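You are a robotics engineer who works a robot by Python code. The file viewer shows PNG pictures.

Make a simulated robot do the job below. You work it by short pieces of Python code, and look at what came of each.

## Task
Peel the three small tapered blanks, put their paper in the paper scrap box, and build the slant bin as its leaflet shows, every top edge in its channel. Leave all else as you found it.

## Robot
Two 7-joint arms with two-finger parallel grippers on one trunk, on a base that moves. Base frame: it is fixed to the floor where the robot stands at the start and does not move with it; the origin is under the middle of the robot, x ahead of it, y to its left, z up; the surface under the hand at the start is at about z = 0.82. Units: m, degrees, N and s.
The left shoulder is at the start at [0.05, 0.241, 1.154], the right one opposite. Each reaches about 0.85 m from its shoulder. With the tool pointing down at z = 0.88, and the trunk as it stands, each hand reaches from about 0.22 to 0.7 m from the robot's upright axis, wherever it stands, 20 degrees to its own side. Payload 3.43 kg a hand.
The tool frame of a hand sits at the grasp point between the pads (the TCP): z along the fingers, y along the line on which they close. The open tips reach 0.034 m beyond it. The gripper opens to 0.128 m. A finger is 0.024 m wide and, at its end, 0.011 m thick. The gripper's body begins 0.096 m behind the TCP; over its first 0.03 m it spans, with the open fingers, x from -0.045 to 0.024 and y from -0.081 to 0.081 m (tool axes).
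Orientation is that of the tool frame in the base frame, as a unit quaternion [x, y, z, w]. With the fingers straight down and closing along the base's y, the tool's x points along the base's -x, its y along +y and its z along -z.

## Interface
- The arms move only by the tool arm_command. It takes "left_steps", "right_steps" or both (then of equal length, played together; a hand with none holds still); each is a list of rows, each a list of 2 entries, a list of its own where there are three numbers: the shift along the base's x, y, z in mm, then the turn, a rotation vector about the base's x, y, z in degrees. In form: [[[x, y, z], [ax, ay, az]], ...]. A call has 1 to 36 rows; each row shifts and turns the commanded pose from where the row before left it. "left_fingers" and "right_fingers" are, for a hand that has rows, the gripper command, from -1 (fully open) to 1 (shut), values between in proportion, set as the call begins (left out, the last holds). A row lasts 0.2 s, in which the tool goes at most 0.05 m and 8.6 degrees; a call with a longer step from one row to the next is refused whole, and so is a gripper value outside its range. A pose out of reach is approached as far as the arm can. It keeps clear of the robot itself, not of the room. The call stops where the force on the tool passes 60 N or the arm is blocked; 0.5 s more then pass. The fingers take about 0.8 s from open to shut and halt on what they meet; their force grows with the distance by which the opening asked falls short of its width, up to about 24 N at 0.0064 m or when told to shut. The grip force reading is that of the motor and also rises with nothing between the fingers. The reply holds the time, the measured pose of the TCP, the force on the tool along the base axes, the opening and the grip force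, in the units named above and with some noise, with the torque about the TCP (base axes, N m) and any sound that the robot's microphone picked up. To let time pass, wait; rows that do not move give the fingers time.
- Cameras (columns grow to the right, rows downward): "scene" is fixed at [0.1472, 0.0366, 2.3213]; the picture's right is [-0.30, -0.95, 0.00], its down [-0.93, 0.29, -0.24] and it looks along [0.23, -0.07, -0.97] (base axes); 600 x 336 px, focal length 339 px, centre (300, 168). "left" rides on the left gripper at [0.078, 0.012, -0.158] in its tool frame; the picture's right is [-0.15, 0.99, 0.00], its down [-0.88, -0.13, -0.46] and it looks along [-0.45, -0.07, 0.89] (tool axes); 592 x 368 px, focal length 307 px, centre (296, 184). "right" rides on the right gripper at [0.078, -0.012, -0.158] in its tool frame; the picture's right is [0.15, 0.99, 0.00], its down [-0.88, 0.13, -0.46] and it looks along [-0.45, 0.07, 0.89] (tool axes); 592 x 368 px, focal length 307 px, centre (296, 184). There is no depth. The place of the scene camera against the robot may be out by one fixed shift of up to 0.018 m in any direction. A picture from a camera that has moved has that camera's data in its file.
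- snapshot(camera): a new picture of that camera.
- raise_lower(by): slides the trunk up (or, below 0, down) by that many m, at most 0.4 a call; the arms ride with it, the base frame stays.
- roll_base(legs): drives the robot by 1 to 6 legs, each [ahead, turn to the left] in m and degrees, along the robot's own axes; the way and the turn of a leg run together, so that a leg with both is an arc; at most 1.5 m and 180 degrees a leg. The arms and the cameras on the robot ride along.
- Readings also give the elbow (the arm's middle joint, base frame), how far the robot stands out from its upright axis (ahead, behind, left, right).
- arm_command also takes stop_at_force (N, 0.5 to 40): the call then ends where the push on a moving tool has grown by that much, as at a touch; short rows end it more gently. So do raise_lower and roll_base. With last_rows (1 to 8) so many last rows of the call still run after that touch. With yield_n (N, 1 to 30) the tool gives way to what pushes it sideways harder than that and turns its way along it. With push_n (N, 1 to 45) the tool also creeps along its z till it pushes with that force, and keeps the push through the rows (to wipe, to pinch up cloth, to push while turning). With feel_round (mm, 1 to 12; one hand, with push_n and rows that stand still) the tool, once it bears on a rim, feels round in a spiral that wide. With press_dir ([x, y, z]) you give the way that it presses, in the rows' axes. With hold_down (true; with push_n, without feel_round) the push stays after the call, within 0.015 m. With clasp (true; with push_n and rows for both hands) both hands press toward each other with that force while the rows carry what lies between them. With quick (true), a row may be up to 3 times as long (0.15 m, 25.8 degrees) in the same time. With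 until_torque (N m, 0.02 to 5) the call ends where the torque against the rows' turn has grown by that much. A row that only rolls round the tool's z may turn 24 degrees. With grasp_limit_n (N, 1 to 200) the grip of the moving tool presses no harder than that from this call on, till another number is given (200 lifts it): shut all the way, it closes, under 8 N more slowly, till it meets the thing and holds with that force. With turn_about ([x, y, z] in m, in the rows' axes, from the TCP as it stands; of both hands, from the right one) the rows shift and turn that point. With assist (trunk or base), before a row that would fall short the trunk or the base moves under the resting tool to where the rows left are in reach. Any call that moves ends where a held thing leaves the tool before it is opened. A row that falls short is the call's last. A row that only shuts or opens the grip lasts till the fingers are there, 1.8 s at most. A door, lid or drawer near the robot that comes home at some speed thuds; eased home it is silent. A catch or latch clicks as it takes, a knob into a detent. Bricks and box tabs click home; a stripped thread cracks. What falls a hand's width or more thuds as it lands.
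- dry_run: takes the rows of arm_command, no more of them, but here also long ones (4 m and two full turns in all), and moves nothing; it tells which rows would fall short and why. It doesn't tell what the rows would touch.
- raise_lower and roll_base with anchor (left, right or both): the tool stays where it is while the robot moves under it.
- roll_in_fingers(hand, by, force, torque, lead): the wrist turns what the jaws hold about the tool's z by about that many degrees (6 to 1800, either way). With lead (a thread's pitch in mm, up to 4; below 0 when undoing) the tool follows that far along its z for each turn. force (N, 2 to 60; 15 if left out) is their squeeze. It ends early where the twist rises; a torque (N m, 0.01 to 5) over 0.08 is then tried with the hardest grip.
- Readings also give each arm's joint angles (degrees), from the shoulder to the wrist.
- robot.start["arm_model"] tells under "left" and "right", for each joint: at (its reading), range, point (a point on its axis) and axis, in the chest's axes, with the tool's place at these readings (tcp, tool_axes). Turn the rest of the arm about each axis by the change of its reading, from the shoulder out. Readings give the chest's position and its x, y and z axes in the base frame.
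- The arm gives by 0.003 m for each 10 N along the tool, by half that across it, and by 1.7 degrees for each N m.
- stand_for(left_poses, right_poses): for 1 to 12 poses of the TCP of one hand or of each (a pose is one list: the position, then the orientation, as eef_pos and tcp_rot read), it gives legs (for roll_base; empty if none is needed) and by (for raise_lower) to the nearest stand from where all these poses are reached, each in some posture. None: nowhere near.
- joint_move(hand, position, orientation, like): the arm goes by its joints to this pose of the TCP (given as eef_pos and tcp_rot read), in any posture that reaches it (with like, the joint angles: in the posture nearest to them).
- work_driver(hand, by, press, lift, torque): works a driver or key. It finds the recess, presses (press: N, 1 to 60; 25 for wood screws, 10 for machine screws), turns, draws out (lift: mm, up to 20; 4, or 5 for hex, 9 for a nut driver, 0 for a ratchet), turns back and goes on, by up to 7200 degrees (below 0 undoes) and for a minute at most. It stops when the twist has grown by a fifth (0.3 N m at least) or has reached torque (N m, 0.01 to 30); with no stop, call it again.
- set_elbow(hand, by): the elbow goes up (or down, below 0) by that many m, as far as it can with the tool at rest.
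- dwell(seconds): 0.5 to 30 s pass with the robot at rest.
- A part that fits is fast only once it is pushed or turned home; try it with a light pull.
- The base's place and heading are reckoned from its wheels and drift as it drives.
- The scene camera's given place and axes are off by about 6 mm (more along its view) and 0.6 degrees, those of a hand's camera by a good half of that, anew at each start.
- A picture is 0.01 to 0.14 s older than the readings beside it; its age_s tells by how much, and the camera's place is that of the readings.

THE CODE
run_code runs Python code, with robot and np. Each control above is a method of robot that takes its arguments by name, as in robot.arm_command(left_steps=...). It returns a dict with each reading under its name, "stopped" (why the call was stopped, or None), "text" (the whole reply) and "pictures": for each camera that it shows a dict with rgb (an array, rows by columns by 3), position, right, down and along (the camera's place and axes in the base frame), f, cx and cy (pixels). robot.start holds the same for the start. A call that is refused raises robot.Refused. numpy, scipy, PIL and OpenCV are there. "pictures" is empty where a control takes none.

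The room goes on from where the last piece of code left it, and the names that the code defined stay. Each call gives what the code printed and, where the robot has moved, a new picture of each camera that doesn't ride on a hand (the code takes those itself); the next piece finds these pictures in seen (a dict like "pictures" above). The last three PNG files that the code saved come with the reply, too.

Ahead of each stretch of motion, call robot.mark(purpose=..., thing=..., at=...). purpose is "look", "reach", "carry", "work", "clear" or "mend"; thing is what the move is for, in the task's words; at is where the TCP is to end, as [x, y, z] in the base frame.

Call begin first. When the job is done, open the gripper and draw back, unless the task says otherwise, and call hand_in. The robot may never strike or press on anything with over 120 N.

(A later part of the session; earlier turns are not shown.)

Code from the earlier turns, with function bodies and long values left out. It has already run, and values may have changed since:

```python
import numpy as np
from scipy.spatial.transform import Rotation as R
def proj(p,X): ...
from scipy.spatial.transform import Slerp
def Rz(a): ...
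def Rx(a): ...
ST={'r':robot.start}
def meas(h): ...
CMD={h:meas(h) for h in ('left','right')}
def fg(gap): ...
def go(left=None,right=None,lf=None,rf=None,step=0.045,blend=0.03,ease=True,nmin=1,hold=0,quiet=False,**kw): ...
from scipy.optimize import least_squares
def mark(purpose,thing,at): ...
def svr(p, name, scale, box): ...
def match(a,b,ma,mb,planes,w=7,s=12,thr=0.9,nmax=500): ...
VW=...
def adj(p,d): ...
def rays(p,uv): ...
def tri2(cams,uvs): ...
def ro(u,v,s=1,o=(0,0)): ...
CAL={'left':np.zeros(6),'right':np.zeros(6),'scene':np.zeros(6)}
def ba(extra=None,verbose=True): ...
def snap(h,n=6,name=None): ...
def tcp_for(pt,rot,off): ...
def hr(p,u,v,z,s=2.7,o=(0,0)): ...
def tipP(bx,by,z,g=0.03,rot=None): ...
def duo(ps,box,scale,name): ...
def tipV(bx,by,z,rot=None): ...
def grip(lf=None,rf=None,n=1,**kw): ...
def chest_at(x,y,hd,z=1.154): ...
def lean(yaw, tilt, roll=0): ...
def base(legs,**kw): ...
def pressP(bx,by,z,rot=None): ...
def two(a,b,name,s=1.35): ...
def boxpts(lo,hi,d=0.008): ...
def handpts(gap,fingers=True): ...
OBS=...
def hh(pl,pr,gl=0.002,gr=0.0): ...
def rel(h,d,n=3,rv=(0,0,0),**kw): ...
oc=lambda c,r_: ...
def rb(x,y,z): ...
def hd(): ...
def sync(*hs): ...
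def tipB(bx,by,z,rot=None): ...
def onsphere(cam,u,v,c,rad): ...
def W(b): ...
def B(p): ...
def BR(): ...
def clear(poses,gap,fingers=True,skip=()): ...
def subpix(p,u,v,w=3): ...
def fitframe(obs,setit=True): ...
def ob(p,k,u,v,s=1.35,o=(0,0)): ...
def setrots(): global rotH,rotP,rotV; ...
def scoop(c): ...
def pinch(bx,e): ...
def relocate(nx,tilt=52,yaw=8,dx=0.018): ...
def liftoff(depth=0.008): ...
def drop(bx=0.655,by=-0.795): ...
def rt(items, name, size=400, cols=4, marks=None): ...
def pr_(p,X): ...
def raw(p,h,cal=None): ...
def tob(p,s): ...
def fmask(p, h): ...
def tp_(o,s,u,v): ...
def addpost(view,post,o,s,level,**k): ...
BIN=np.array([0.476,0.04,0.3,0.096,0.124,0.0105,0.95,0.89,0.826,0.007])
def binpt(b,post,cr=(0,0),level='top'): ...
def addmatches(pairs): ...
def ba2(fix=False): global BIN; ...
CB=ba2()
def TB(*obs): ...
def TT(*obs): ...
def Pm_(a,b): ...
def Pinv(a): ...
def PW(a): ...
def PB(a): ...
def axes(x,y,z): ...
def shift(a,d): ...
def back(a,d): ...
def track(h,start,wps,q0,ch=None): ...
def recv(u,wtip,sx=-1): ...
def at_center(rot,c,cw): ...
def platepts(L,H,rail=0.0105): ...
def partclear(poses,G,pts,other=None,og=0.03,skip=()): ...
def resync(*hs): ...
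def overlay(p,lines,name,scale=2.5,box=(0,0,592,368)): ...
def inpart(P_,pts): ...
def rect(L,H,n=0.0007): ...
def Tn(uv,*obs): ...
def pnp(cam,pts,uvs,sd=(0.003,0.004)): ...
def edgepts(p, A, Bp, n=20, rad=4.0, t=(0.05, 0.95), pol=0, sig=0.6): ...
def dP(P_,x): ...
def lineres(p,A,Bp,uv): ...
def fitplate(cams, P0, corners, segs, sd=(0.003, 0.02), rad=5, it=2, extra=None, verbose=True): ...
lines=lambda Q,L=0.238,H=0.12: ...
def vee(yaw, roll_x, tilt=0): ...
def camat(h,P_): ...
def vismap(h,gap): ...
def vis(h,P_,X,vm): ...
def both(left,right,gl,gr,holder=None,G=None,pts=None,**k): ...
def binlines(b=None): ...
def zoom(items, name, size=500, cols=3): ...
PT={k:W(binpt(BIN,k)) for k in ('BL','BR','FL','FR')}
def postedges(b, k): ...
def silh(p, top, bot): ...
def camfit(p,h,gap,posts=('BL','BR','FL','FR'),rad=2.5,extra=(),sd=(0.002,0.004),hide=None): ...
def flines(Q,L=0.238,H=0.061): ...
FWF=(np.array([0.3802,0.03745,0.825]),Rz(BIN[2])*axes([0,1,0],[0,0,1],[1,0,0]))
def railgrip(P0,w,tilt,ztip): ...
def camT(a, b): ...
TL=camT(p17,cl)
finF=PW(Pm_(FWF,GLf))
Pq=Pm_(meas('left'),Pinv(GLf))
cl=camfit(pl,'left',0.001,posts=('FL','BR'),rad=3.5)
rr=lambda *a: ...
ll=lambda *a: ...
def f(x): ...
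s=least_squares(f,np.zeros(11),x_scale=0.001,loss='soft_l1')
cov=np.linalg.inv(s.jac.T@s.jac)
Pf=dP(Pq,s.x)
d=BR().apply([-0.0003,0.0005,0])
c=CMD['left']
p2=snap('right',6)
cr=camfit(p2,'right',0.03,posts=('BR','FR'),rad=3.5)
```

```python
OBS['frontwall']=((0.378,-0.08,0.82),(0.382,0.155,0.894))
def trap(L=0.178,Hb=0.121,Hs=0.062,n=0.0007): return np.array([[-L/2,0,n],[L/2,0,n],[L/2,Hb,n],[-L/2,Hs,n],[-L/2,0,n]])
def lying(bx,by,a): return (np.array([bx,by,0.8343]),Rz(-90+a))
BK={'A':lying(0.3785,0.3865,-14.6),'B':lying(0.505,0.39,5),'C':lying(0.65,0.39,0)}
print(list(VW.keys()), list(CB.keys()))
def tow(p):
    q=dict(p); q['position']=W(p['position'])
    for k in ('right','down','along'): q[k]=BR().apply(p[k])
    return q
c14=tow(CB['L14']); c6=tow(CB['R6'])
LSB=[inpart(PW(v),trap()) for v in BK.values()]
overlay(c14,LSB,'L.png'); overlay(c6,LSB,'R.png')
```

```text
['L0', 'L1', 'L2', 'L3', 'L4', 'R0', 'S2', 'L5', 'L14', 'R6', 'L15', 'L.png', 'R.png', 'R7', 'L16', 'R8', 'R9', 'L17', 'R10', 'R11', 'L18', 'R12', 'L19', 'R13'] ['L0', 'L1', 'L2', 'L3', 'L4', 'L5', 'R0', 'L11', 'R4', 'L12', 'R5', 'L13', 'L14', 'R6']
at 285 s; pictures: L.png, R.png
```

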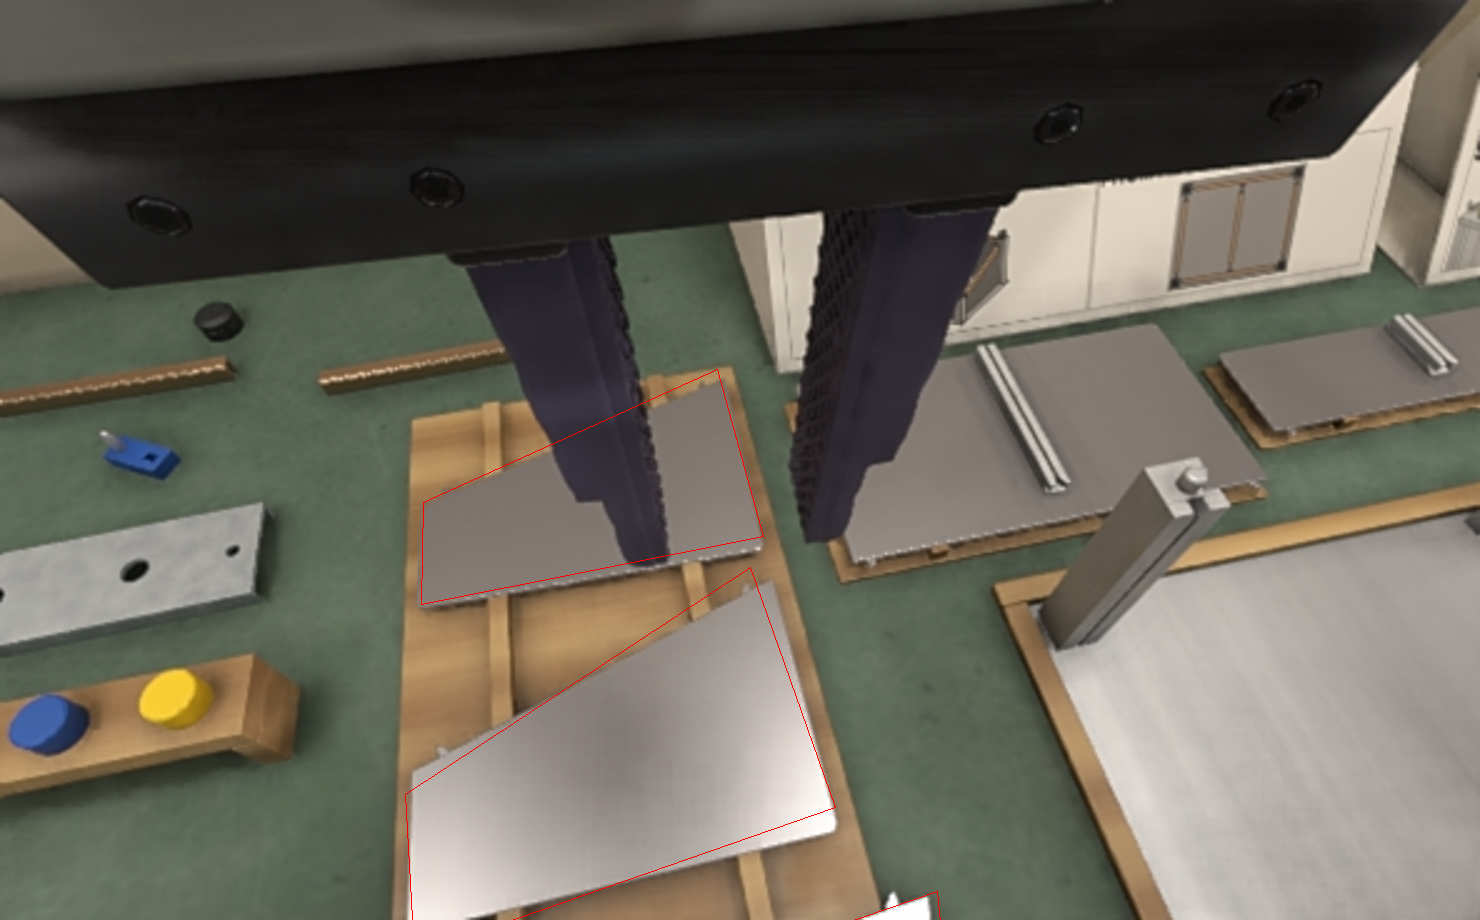

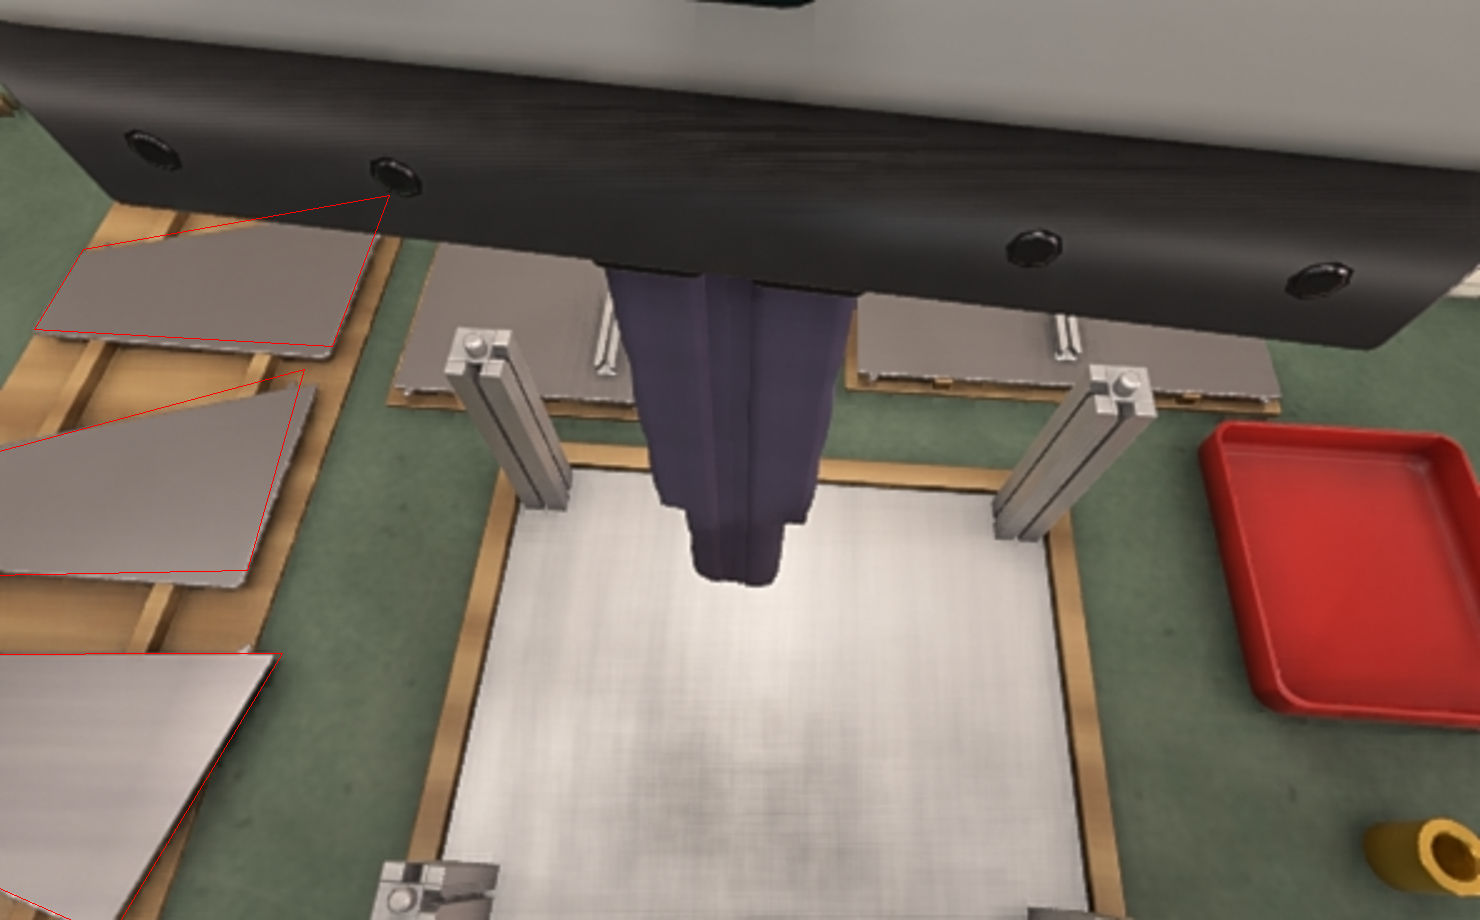

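```python
def fitblank(cams,hs,P0,dims,free=True,rad=(7,2.5,1.5),sdp=np.array([0.01,0.01,0.0005]),sdr=np.array([0.001,0.001,0.1]),verbose=True,hide=None):
    vms=[vismap(h,g) for h,g in hs]; x=np.zeros(9); dims=np.array(dims)
    for rd in rad:
        C=inpart(dP(P0,x),trap(*(dims+x[6:]))[:4]); E=[]
        for p,vm in zip(cams,vms):
            for i in range(4):
                j=(i+1)%4
                e=[a for a,g in edgepts(p,C[i],C[j],18,rd,(0.13,0.87) if i==2 else (0.07,0.93)) if g>4 and vm[int(368-a[1]),int(592-a[0])]>rd+5 and (hide is None or not hide(p,a))]
                if e: E.append((p,i,j,np.array(e)))
        def f(x):
            C=inpart(dP(P0,x),trap(*(dims+x[6:]))[:4])
            return np.concatenate([lineres(p,C[i],C[j],uv)/0.4 for p,i,j,uv in E]+[x[:3]/sdp,x[3:6]/sdr,x[6:]/(0.004 if free else 1e-5)])
        s=least_squares(f,x,x_scale=0.001,loss='cauchy'); x=s.x
    C=inpart(dP(P0,x),trap(*(dims+x[6:]))[:4])
    if verbose: print('d',(x[:3]*1000).round(1),np.degrees(x[3:6]).round(2),'dims',(dims+x[6:]).round(4),[(i,len(uv),float(np.median(lineres(p,C[i],C[j],uv)).round(1))) for p,i,j,uv in E])
    return dP(P0,x),dims+x[6:]
p16=camfit(adj(VW['L16'][1],CAL['left']),'left',0.03); p7=camfit(adj(VW['R7'][1],CAL['right']),'right',0.03,posts=('FR','BL'),rad=3.5)
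BK={'A':lying(0.3785,0.3865,-14.6),'B':lying(0.503,0.389,-0.5),'C':lying(0.645,0.39,-2.5)}
D0=(0.178,0.119,0.062)
for k,cams,hs in (('A',[c6,p16,p7],[('right',0),('left',0.03),('right',0.03)]),('B',[c14,c6,p16],[('left',0.034),('right',0),('left',0.03)]),('C',[c14,c6],[('left',0.034),('right',0)])):
    P_,d=fitblank(cams,hs,PW(BK[k]),D0); BK[k]=PB(P_); print(k,BK[k][0],np.degrees(BK[k][1].as_rotvec())[2]+90); print(inpart(BK[k],trap(*d))[:4,:2].round(4).tolist())
```

```text
cam shift mm [ 1.2 -1.  -2.3] rot [ 0.13 -0.01 -0.01] n 97 mad px 0.16
cam shift mm [ 0.8 -1.1 -0.5] rot [ 0.05 -0.05  0.1 ] n 56 mad px 0.13
d [-3.6 -2.1  0.1] [-0.    0.01  0.04] dims [0.1791 0.1214 0.0624] [(1, 17, 0.2), (2, 12, 0.0), (1, 13, -0.0), (2, 11, 0.1), (0, 13, -0.0), (1, 18, -0.4), (2, 16, -0.0), (3, 14, 0.0)]
A [0.3774 0.3905 0.8344] -14.55716844384851
[[0.3999, 0.4771], [0.3549, 0.3038], [0.4724, 0.2733], [0.4602, 0.4614]]
d [-3.1  1.5 -1.4] [0.01 0.02 0.19] dims [0.1798 0.1215 0.0629] [(0, 13, -0.1), (1, 18, -0.4), (2, 18, -0.2), (3, 15, -0.0), (0, 12, 0.1), (1, 18, -0.1), (2, 16, 0.2), (0, 10, -0.1), (1, 18, 0.4), (2, 13, 0.1)]
B [0.5045 0.3921 0.8329] -0.3124828574306804
[[0.505, 0.482], [0.504, 0.3023], [0.6255, 0.3016], [0.5679, 0.4817]]
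d [-1.9  0.  -1.4] [0.   0.23 0.65] dims [0.1795 0.1223 0.0642] [(0, 13, -0.2), (1, 18, 0.0), (2, 7, 0.2), (3, 18, -0.1), (0, 17, 0.1), (1, 10, 0.1), (2, 2, -0.2), (3, 18, 0.1)]
C [0.6451 0.3919 0.8329] -1.8492400314389101
[[0.648, 0.4816], [0.6422, 0.3023], [0.7645, 0.2983], [0.7122, 0.4796]]
at 285 s; pictures: none, as the robot has not moved
```

```python
DIM=(0.1785,0.1213,0.0624)
def hgt(x): return DIM[2]+(DIM[1]-DIM[2])*(x/DIM[0]+0.5)
XP=0.0006
GB=(np.array([XP,hgt(XP+0.012)/2,0.034-0.008]),axes([-1,0,0],[0,1,0],[0,0,-1]))   # picker on the blank
XR=0.037; GRb=recv(XR,hgt(XR)-0.034,1)
s45=np.sqrt(0.5)
HB=at_center(axes([-1,0,0],[0,-s45,s45],[0,s45,s45]),[0.50,0.185,1.045],[0,0.048,0])
hlB=PW(Pm_(HB,GB)); hrB=PW(Pm_(HB,GRb)); preB=back(hrB,0.09)
def slot(k):
    y={'L':BIN[4],'M':0,'R':-BIN[4]}[k]
    return (np.array([BIN[0],BIN[1],0.825])+Rz(BIN[2]).apply([0,y,0]),Rz(BIN[2])*axes([1,0,0],[0,0,1],[0,-1,0]))
TP=np.array([[x,y,0] for x in np.linspace(-DIM[0]/2,DIM[0]/2,19) for y in np.linspace(0,hgt(x)+0.006,10)])
print('hands',hh(hlB,hrB,0.096,0.03),hh(hlB,hrB,0.108,0.0),B(hlB[0]),B(hrB[0]))
qL=np.array(ST['r']['left_joint angles']); qR=np.array(ST['r']['right_joint angles'])
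gA=PW(Pm_(BK['A'],GB)); print(B(gA[0]))
q=track('left',CMD['left'],[shift(CMD['left'],[0,0,0.1]),shift(gA,[0,0,0.12]),gA],qL)
q=track('left',gA,[shift(gA,[0,0,0.16]),hlB],q)
for k in 'BC':
    g=PW(Pm_(BK[k],GB)); q=track('left',hlB,[back(hlB,0.06),shift(g,[0,0,0.14]),g],q); q=track('left',g,[shift(g,[0,0,0.16]),hlB],q)
mR=PW((np.array([0.48,-0.02,1.11]),Rx(35)*lean(-76,0)))
q=track('right',CMD['right'],[mR,preB,hrB],qR)
for k in 'RML':
    f_=PW(Pm_(slot(k),GRb)); hv=shift(f_,[0,0,0.15]); m2=(0.5*hv[0]+0.5*hrB[0]+[0,0,0.02],BR()*Rx(15)*lean(-90,0))
    track('right',hrB,[m2,hv,f_],q)
```

```text
hands 0.01 0.012 [0.4994 0.2034 1.0634] [0.463  0.1454 1.0846]
[0.4237 0.3778 0.8604]
left err 0.0000 margin 12 [ 99.  63. -99. 132.  92. -86. -38.] end [  89.   63. -101.  131.   81.  -81.  -37.] elbow [0.29 0.64 1.15]
left err 0.0000 margin 12 [ 95.  64. -95. 132.  91. -88. -37.] end [  82.   51.  -66.  113.  115.  -69. -120.] elbow [0.34 0.61 1.13]
left err 0.0000 margin 20 [103.  51. -92. 102.  99. -95. -43.] end [ 88.  51. -98. 101.  87. -81. -40.] elbow [0.35 0.61 1.14]
left err 0.0000 margin 19 [105.  50. -92. 101. 101. -96. -43.] end [  81.   51.  -64.  113.  114.  -70. -119.] elbow [0.34 0.61 1.13]
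left err 0.0000 margin 20 [100.  29. -92.  59.  96. -95. -66.] end [ 85.  28. -93.  56.  89. -83. -65.] elbow [0.42 0.51 1.13]
left err 0.0000 margin 17 [100.  29. -90.  58.  95. -98. -66.] end [  80.   50.  -63.  113.  113.  -71. -119.] elbow [0.34 0.61 1.13]
right err 0.0000 margin 24 [  92.   43.  -73.  120.  -71.   61. -101.] end [  92.   43.  -73.  120.  -71.   61. -101.] elbow [ 0.39 -0.3   1.17]
right err 0.0000 margin 19 [ 123.   50. -102.  107.  -65.   96.   54.] end [ 104.   53. -105.  115.  -84.   83.   62.] elbow [ 0.35 -0.34  1.2 ]
right err 0.0000 margin 23 [ 96.  43. -75. 121. -73.  63. -85.] end [ 106.   31. -107.  108.  -79.   78.   76.] elbow [ 0.42 -0.24  1.22]
right err 0.0000 margin 24 [ 94.  42. -74. 120. -72.  62. -92.] end [ 106.    8. -106.   92.  -74.   76.   82.] elbow [ 0.45 -0.12  1.23]
at 285 s; pictures: none, as the robot has not moved
```

```python
mark('clear','front wall',CMD['left'][0]+[0,0,0.06])
r=grip(lf=fg(0.03),n=1); resync('left')
c=CMD['left']
r=go(left=[shift(c,[0,0,0.055])],step=0.04,ease=False,quiet=True)
pA=shift(gA,[0,0,0.05])
a1=shift(CMD['left'],BR().apply([0.01,0.05,0.035])); a2=shift(gA,BR().apply([0,-0.05,0.11]))
both([a1,a2,pA],[mR,preB],0.114,0.03,step=0.045)
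mark('reach','tapered blank',gA[0])
r=go(left=[a1,a2,pA],right=[mR,preB],lf=fg(0.114),hold=1)
pl=snap('left',6,'L20'); prr=snap('right',6,'R14')
overlay(pl,[inpart(PW(v),trap(*DIM)) for v in BK.values()]+binlines(),'L.png'); overlay(prr,binlines(),'R.png')
```

```text
t 286.0 stopped: None
left [0.3682, 0.1246, 0.8906] [0.667, 0.745, 0.0, 0.001] F [-0.1, -0.1, -0.1] T [-0.02, 0.0, 0.01] gap 0.03 gf 0.0 q [94.2, 0.6, -98.3, 109.4, 91.2, -80.8, 17.2]
left joints allow a turn about the tool's z of: [180.0, -160.0]
left cmd-meas mm [-1.5 -0.8 -2.6] deg [ 0.08  0.09 -0.19]
22 hands [0.086, 0.091, 0.099, 0.107, 0.116, 0.125, 0.135, 0.144, 0.154, 0.161, 0.165, 0.167, 0.17, 0.173, 0.177, 0.181, 0.184, 0.186, 0.189, 0.193, 0.197, 0.199]
left {} right {}
t 292.3 stopped: None
left [0.3751, 0.43, 0.9063] [0.753, 0.658, -0.001, -0.001] F [0.5, 0.4, -0.4] T [-0.01, 0.02, -0.02] gap 0.113 gf 0.1 q [91.0, 63.6, -93.6, 132.1, 88.6, -87.8, -36.8]
right [0.4471, 0.1398, 1.1474] [-0.053, 0.922, 0.382, -0.022] F [0.9, -0.3, 0.3] T [0.01, 0.02, 0.0] gap 0.0295 gf 0.0 q [105.3, 53.7, -76.1, 117.2, -52.9, 66.4, -111.7]
left joints allow a turn about the tool's z of: [130.0, -200.0]
right joints allow a turn about the tool's z of: [330.0, -70.0]
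at 292 s; pictures: scene, L.png, R.png
```

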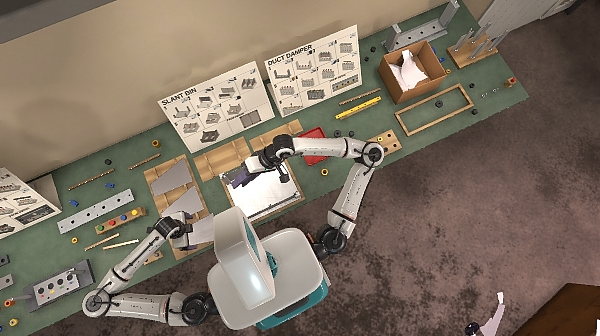

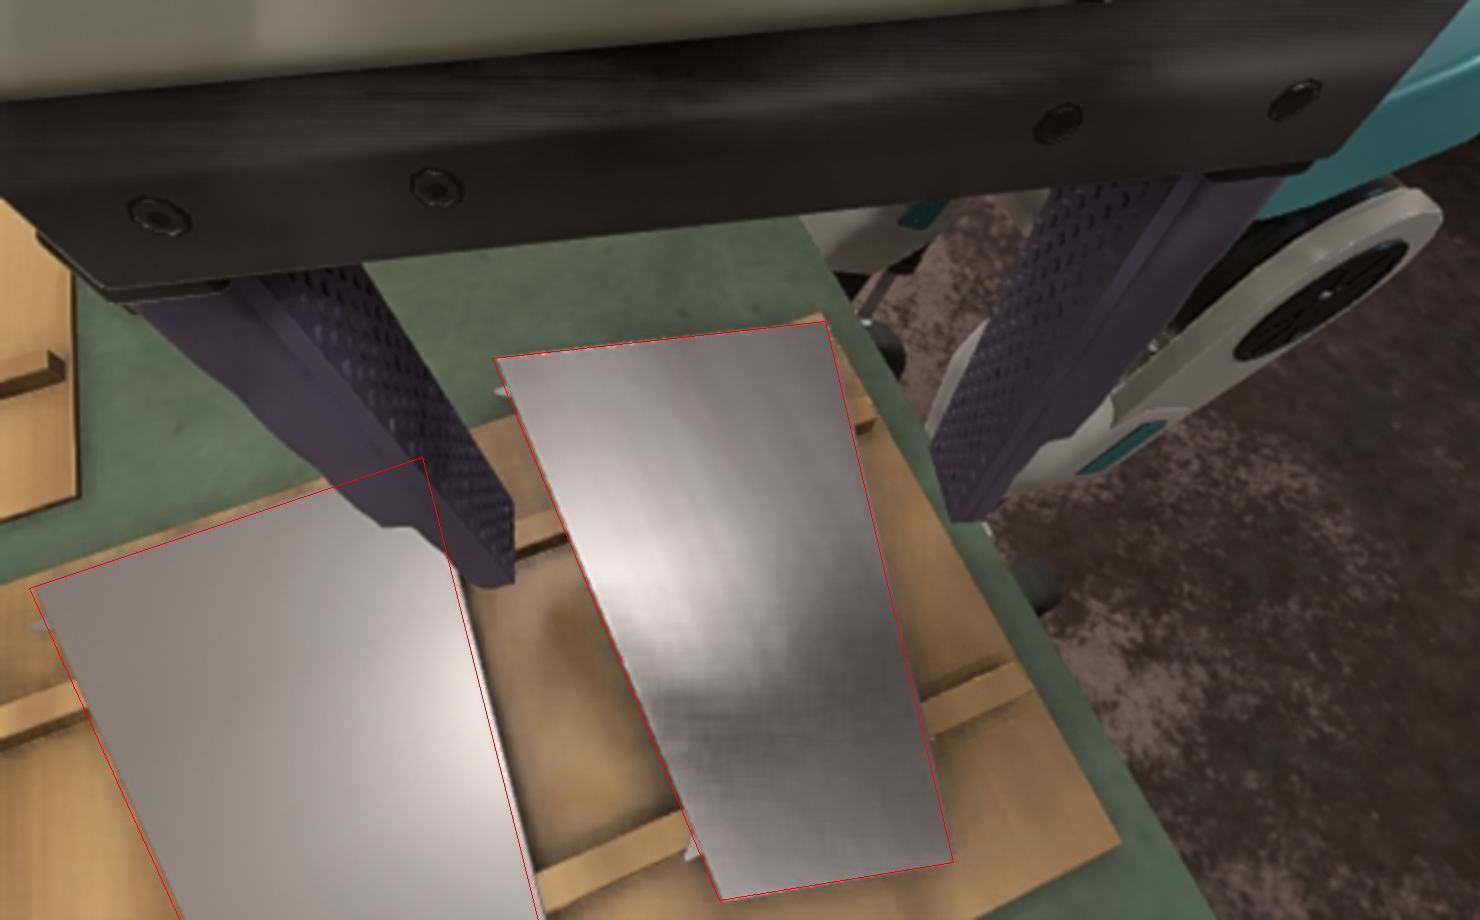

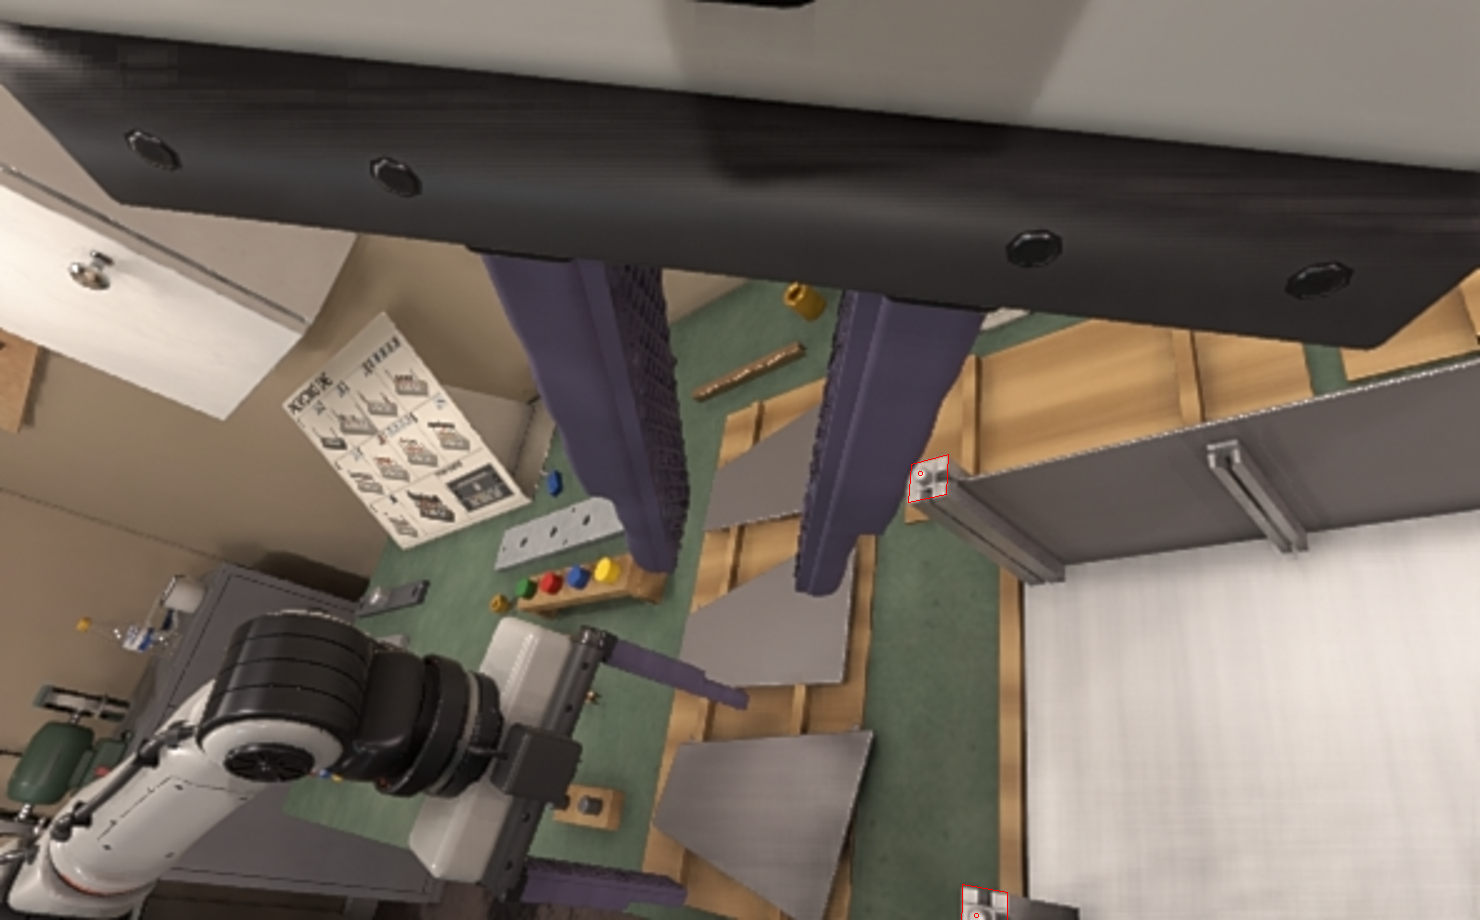

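```python
resync('left','right')
def pickblank(k,pl):
    P_,d=fitblank([pl],[('left',0.113)],PW(BK[k]),DIM,free=False,rad=(5,2,1.5),sdp=np.array([0.01,0.01,0.003]),sdr=np.array([0.002,0.002,0.1]))
    Pb=PB(P_); yaw=np.degrees(Pb[1].as_rotvec())[2]; Pb=(Pb[0],Rz(yaw)); print(Pb[0],yaw+90)
    return PW(Pm_(Pb,GB)),Pb
gA,PA=pickblank('A',pl)
r=go(left=[gA],step=0.02,stop_at_force=3)
p1=snap('left',4)
print(B(meas('left')[0]),B(gA[0]))
svr(p1,'L.png',2.5,(0,0,592,368))
```

```text
left cmd-meas mm [ 0.8 -0.4  4.1] deg [-0.01 -0.16 -0.4 ]
right cmd-meas mm [1.2 0.  0.9] deg [-0.01 -0.01 -0.13]
d [-0.4 -1.1  0.7] [-0.   -0.05 -0.07] dims [0.1785 0.1213 0.0624] [(0, 18, -0.1), (1, 18, 0.0), (2, 18, -0.1), (3, 18, -0.0)]
[0.3764 0.3911 0.8351] -14.62472970618407
t 294.5 stopped: None
left [0.375, 0.4299, 0.8626] [0.756, 0.655, -0.001, -0.002] F [0.7, -0.4, -0.8] T [0.01, 0.0, 0.03] gap 0.113 gf 0.1 q [84.9, 63.0, -96.9, 131.0, 80.8, -83.0, -37.1]
left joints allow a turn about the tool's z of: [130.0, -210.0]
[0.4228 0.3782 0.8626] [0.4227 0.3784 0.8611]
at 295 s; pictures: scene, L.png
```

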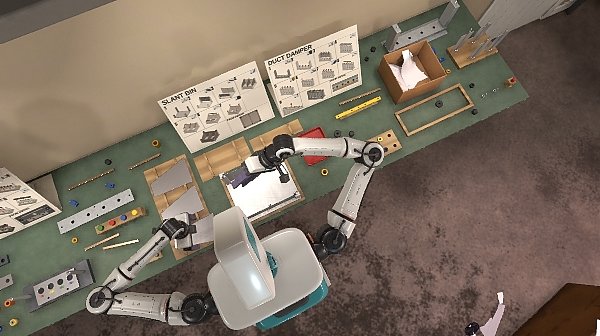

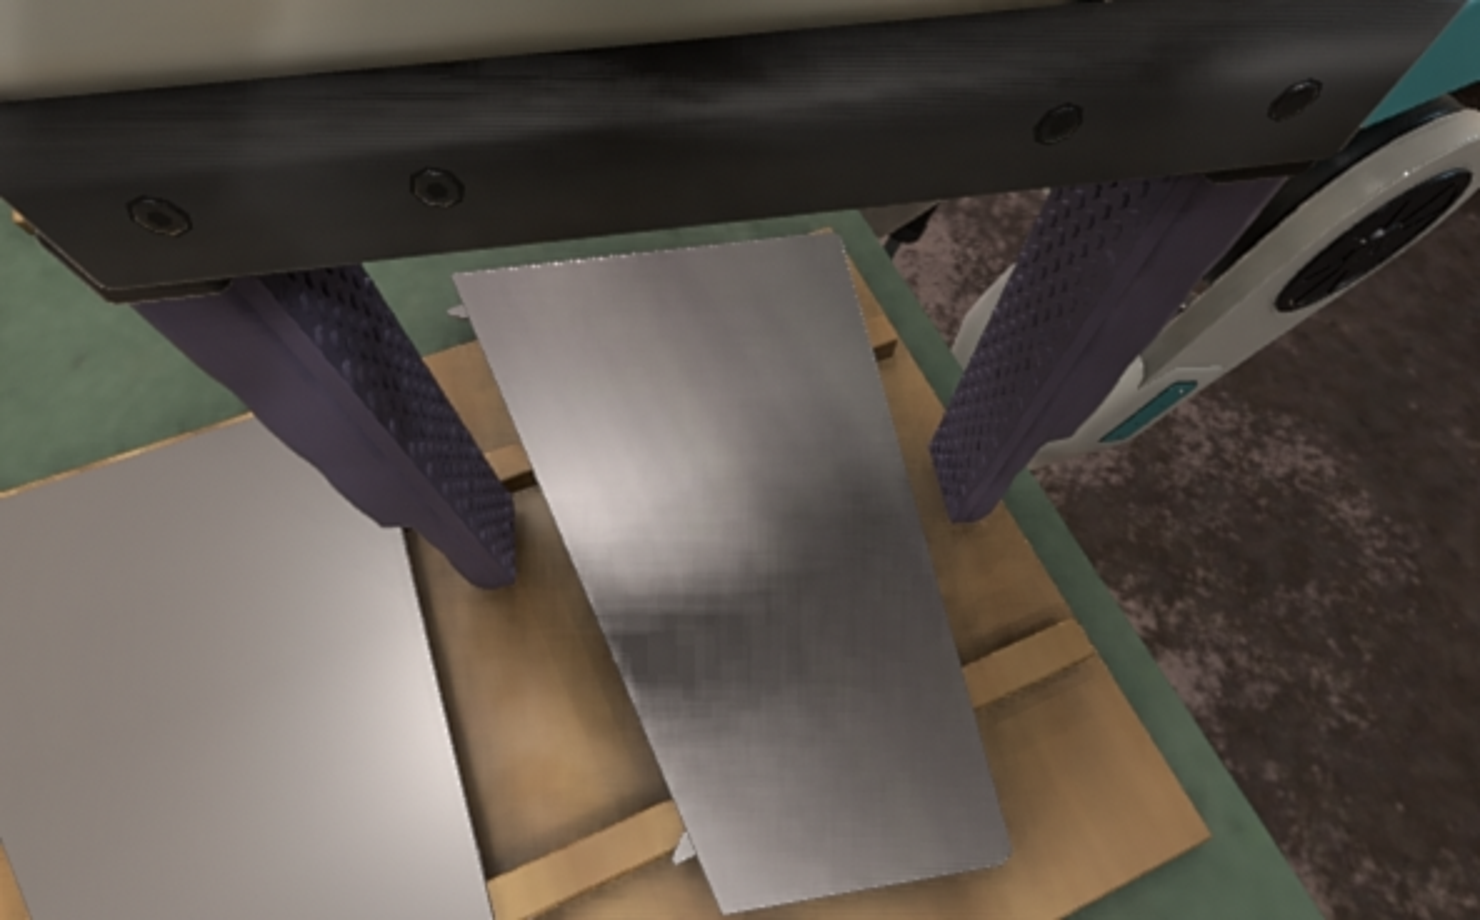

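```python
r=grip(lf=1,n=1); p2=snap('left',4)
mark('carry','tapered blank',hlB[0])
r=go(left=[shift(CMD['left'],[0,0,0.04])],step=0.02,hold=1); p3=snap('left',6)
two(p2,p3,'L.png')
P_,d=fitblank([p3],[('left',0.095)],Pm_(meas('left'),Pinv(GB)),DIM,free=False,rad=(7,2.5,1.5),sdp=np.array([0.01,0.01,0.003]),sdr=np.array([0.03,0.1,0.1]))
```

```text
t 295.7 stopped: None
left [0.375, 0.4301, 0.8627] [0.758, 0.653, -0.001, -0.001] F [-0.6, -0.6, 0.0] T [0.07, -0.03, 0.06] gap 0.0954 gf 23.4 q [84.9, 63.1, -96.9, 131.1, 80.7, -83.0, -37.4]
left joints allow a turn about the tool's z of: [130.0, -210.0]
t 296.9 stopped: None
left [0.3745, 0.4296, 0.9024] [0.758, 0.653, 0.0, -0.002] F [-0.3, 0.2, -2.6] T [-0.01, 0.02, 0.01] gap 0.0953 gf 23.4 q [88.6, 63.6, -93.4, 132.2, 86.4, -87.1, -37.4]
left joints allow a turn about the tool's z of: [130.0, -210.0]
d [-0.2 -1.4 -2. ] [-0.19  1.1  -0.96] dims [0.1785 0.1213 0.0624] [(0, 11, -0.0), (2, 8, 0.0), (3, 16, -0.0)]
at 297 s; pictures: scene, L.png
```

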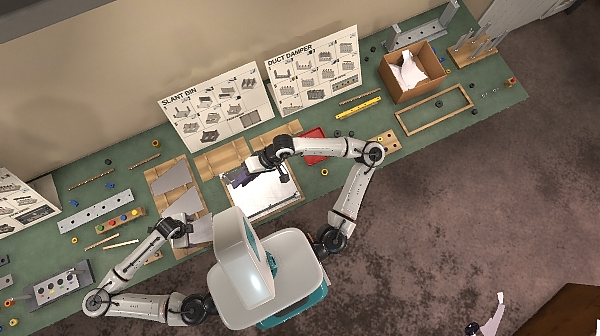

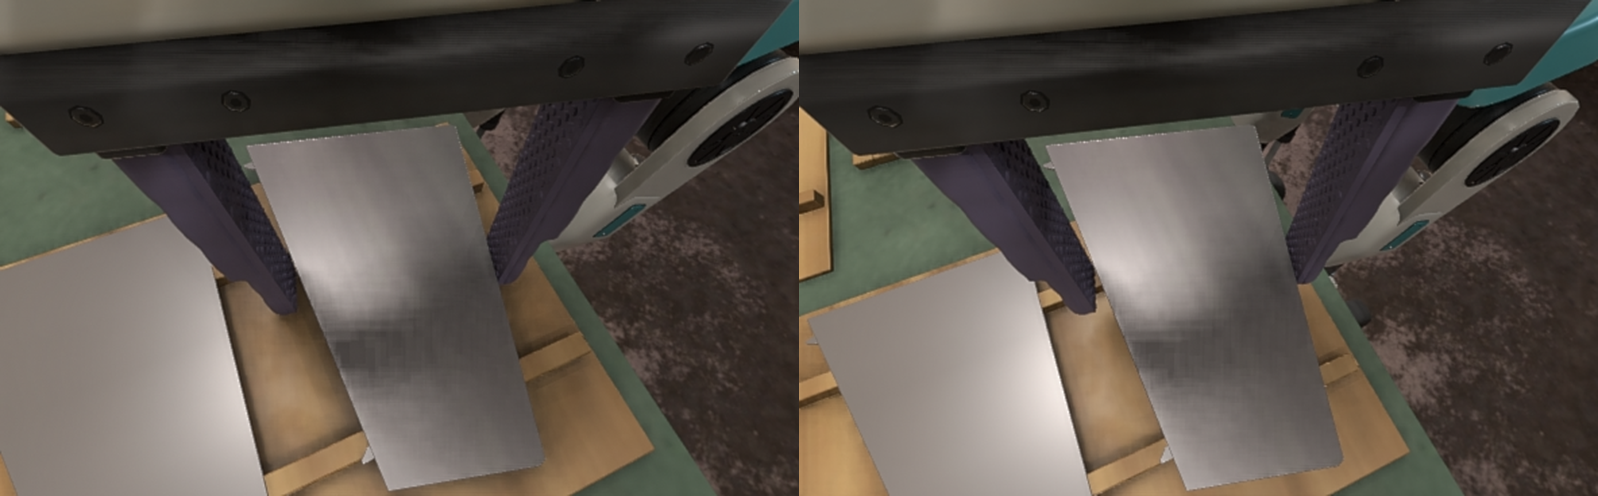

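```python
def toho(k=None):
    c=CMD['left']; a1=shift(c,BR().apply([0.0,-0.01,0.07]))
    a2=(0.4*c[0]+0.6*hlB[0]+[0,0,0.05],Slerp([0,1],R.concatenate([c[1],hlB[1]]))(0.55))
    return [a1,a2,hlB]
wp=toho(); both(wp,None,0.096,0.03,'left',GB,TP,step=0.035)
r=go(left=wp,step=0.035,hold=1)
pl=snap('left',6); prr=snap('right',6)
def inhand(pl):
    return fitblank([pl],[('left',0.095)],Pm_(meas('left'),Pinv(GB)),DIM,free=False,rad=(7,2.5,1.5),sdp=np.array([0.01,0.01,0.003]),sdr=np.array([0.03,0.1,0.1]))[0]
Pq=inhand(pl)
overlay(pl,[inpart(Pq,trap(*DIM))]+binlines(),'L.png'); overlay(prr,[inpart(Pq,trap(*DIM))]+binlines(),'R.png')
```

```text
18 hands [0.194, 0.185, 0.176, 0.164, 0.153, 0.141, 0.131, 0.122, 0.116, 0.112, 0.108, 0.097, 0.086, 0.076, 0.066, 0.057, 0.05, 0.047]
part-other ['-', '-', '-', '-', '-', '-', '-', '-', '-', '-', '-', '-', '-', '-', '-', '-', '-', '-'] part {}
left {} right {}
t 300.9 stopped: None
left [0.4709, 0.2648, 1.0635] [0.921, 0.052, 0.024, 0.384] F [-0.7, -0.8, 0.0] T [0.07, -0.01, -0.02] gap 0.0953 gf 23.0 q [84.3, 51.5, -68.3, 113.8, 115.4, -67.2, -120.2]
left joints allow a turn about the tool's z of: [50.0, -330.0]
d [ 1.6  1.7 -1.1] [-0.03  0.2  -0.7 ] dims [0.1785 0.1213 0.0624] [(0, 13, -0.1), (2, 8, 0.0), (3, 15, -0.0)]
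at 301 s; pictures: scene, L.png, R.png
```

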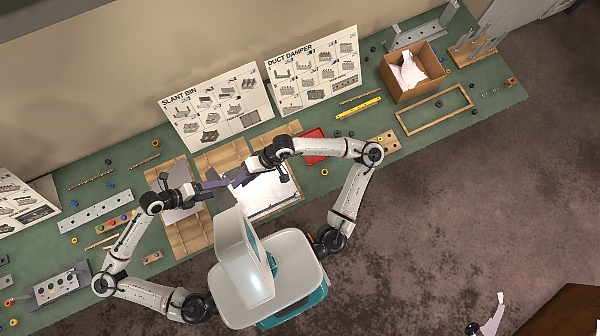

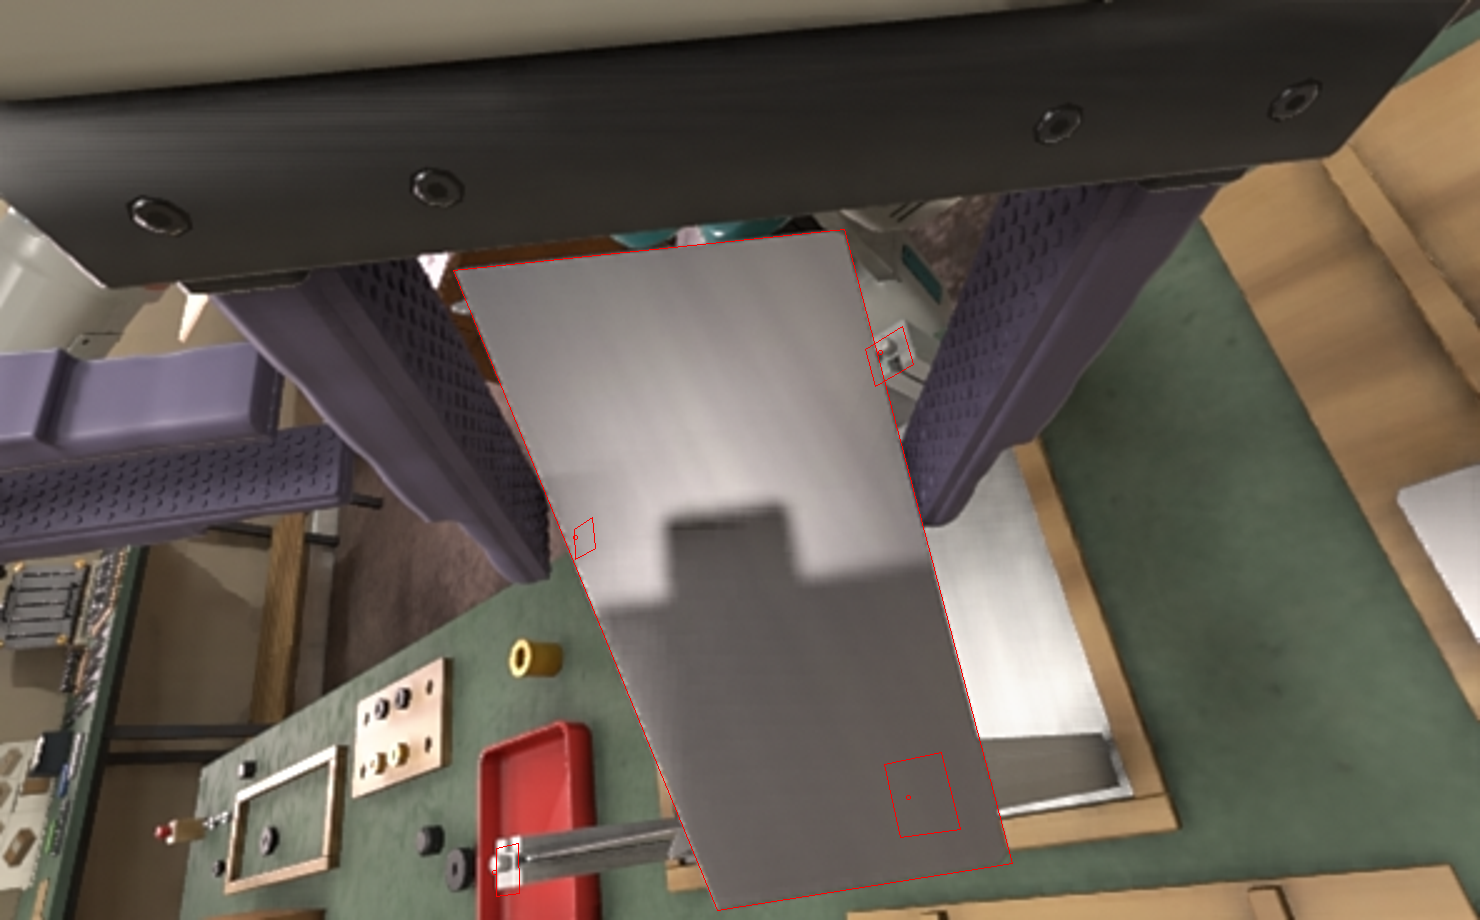

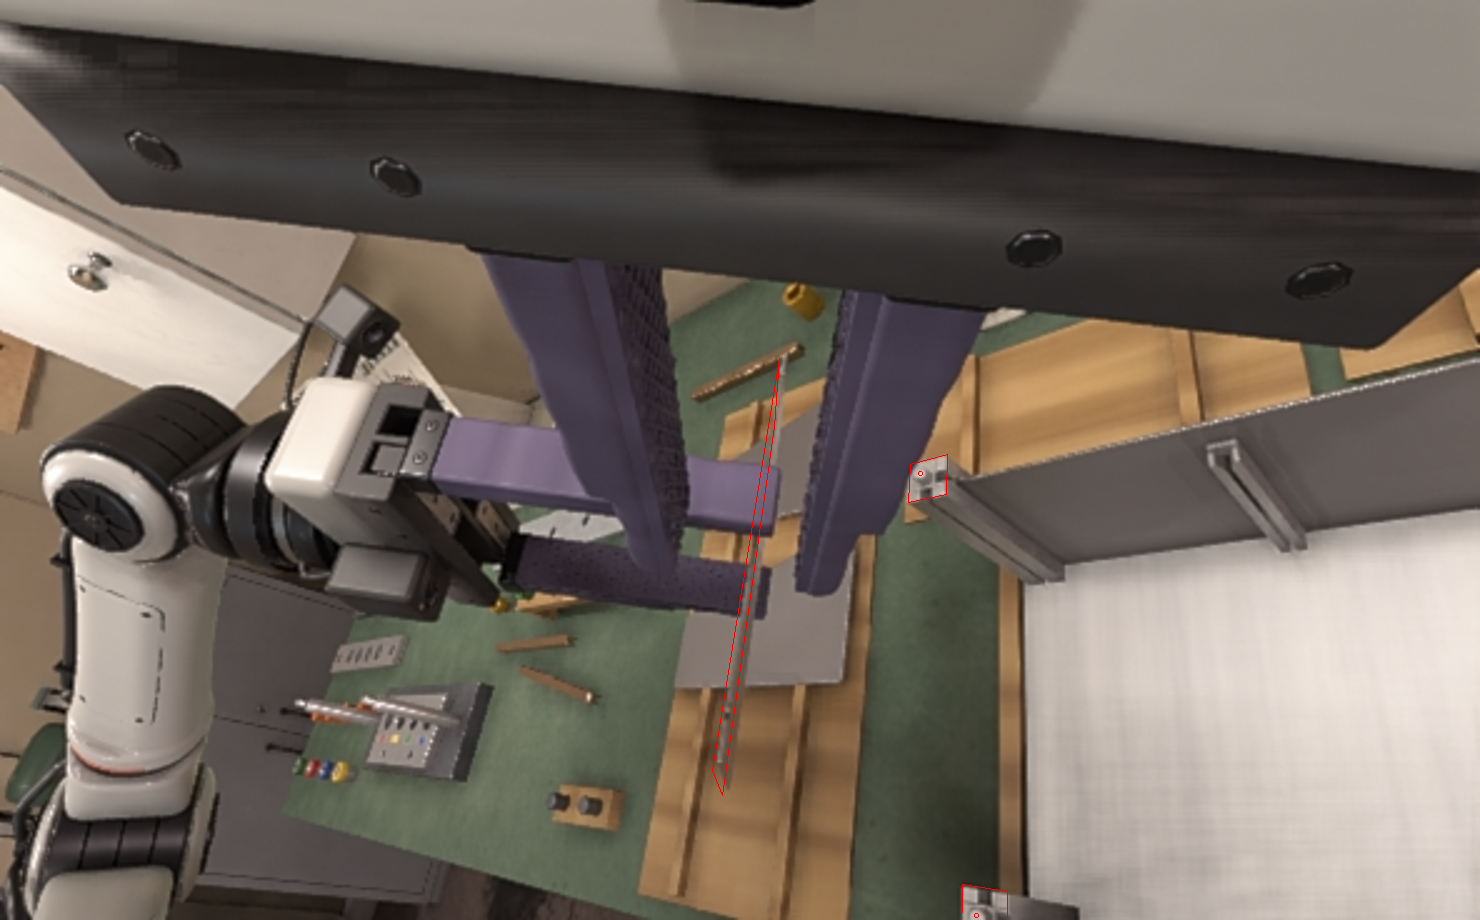

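```python
def fitblank2(cams,hs,P0,rad=(5,2,1.5),sdp=np.array([0.005,0.005,0.003]),sdr=np.array([0.02,0.05,0.05]),mg=2,edges=None,hide=None,extra=None):
    vms=[vismap(h,g) for h,g in hs]; x=np.zeros(6); T4=trap(*DIM)[:4]
    for rd in rad:
        C=inpart(dP(P0,x),T4); E=[]
        for ci,(p,vm) in enumerate(zip(cams,vms)):
            for i in (range(4) if edges is None else edges[ci]):
                j=(i+1)%4
                e=[a for a,g in edgepts(p,C[i],C[j],22,rd,(0.13,0.87) if i==2 else (0.07,0.93)) if g>4 and vm[int(368-a[1]),int(592-a[0])]>mg and (hide is None or not hide(p,a))]
                if e: E.append((p,i,j,np.array(e)))
        def f(x):
            Q=dP(P0,x); C=inpart(Q,T4)
            return np.concatenate([lineres(p,C[i],C[j],uv)/0.4 for p,i,j,uv in E]+[x[:3]/sdp,x[3:6]/sdr]+([extra(Q)] if extra else []))
        s=least_squares(f,x,x_scale=0.001,loss='cauchy'); x=s.x
    C=inpart(dP(P0,x),T4)
    print('d',(x[:3]*1000).round(1),np.degrees(x[3:6]).round(2),[(i,len(uv),float(np.median(lineres(p,C[i],C[j],uv)).round(1))) for p,i,j,uv in E])
    return dP(P0,x)
def inhand(pl): return fitblank2([pl],[('left',0.095)],Pm_(meas('left'),Pinv(GB)),rad=(7,2.5,1.5),mg=0)
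Pq=inhand(pl)
TL2=(TL[0]+TL[1].apply(meas('left')[0])-meas('left')[0],R.identity()); print(TL2[0])
Pt=Pm_(TL2,Pq)
LS=[inpart(Pt,trap(*DIM))]
zoom([(prr,inpart(Pt,np.array([-0.089,0.05,0])),28,LS),(prr,inpart(Pt,np.array([0,0.05,0])),40,LS),(prr,inpart(Pt,np.array([0.089,0.07,0])),28,LS),(prr,inpart(Pt,np.array([-0.089,0.05,0])),28,None),(prr,inpart(Pt,np.array([0,0.05,0])),40,None),(prr,inpart(Pt,np.array([0.089,0.07,0])),28,None)],'T.png')
```

```text
d [ 1.6  1.7 -1.7] [ 0.24  0.9  -0.74] [(0, 18, -0.1), (2, 20, 0.0), (3, 22, -0.0)]
[ 0.0017 -0.0032  0.0002]
at 301 s; pictures: T.png
```

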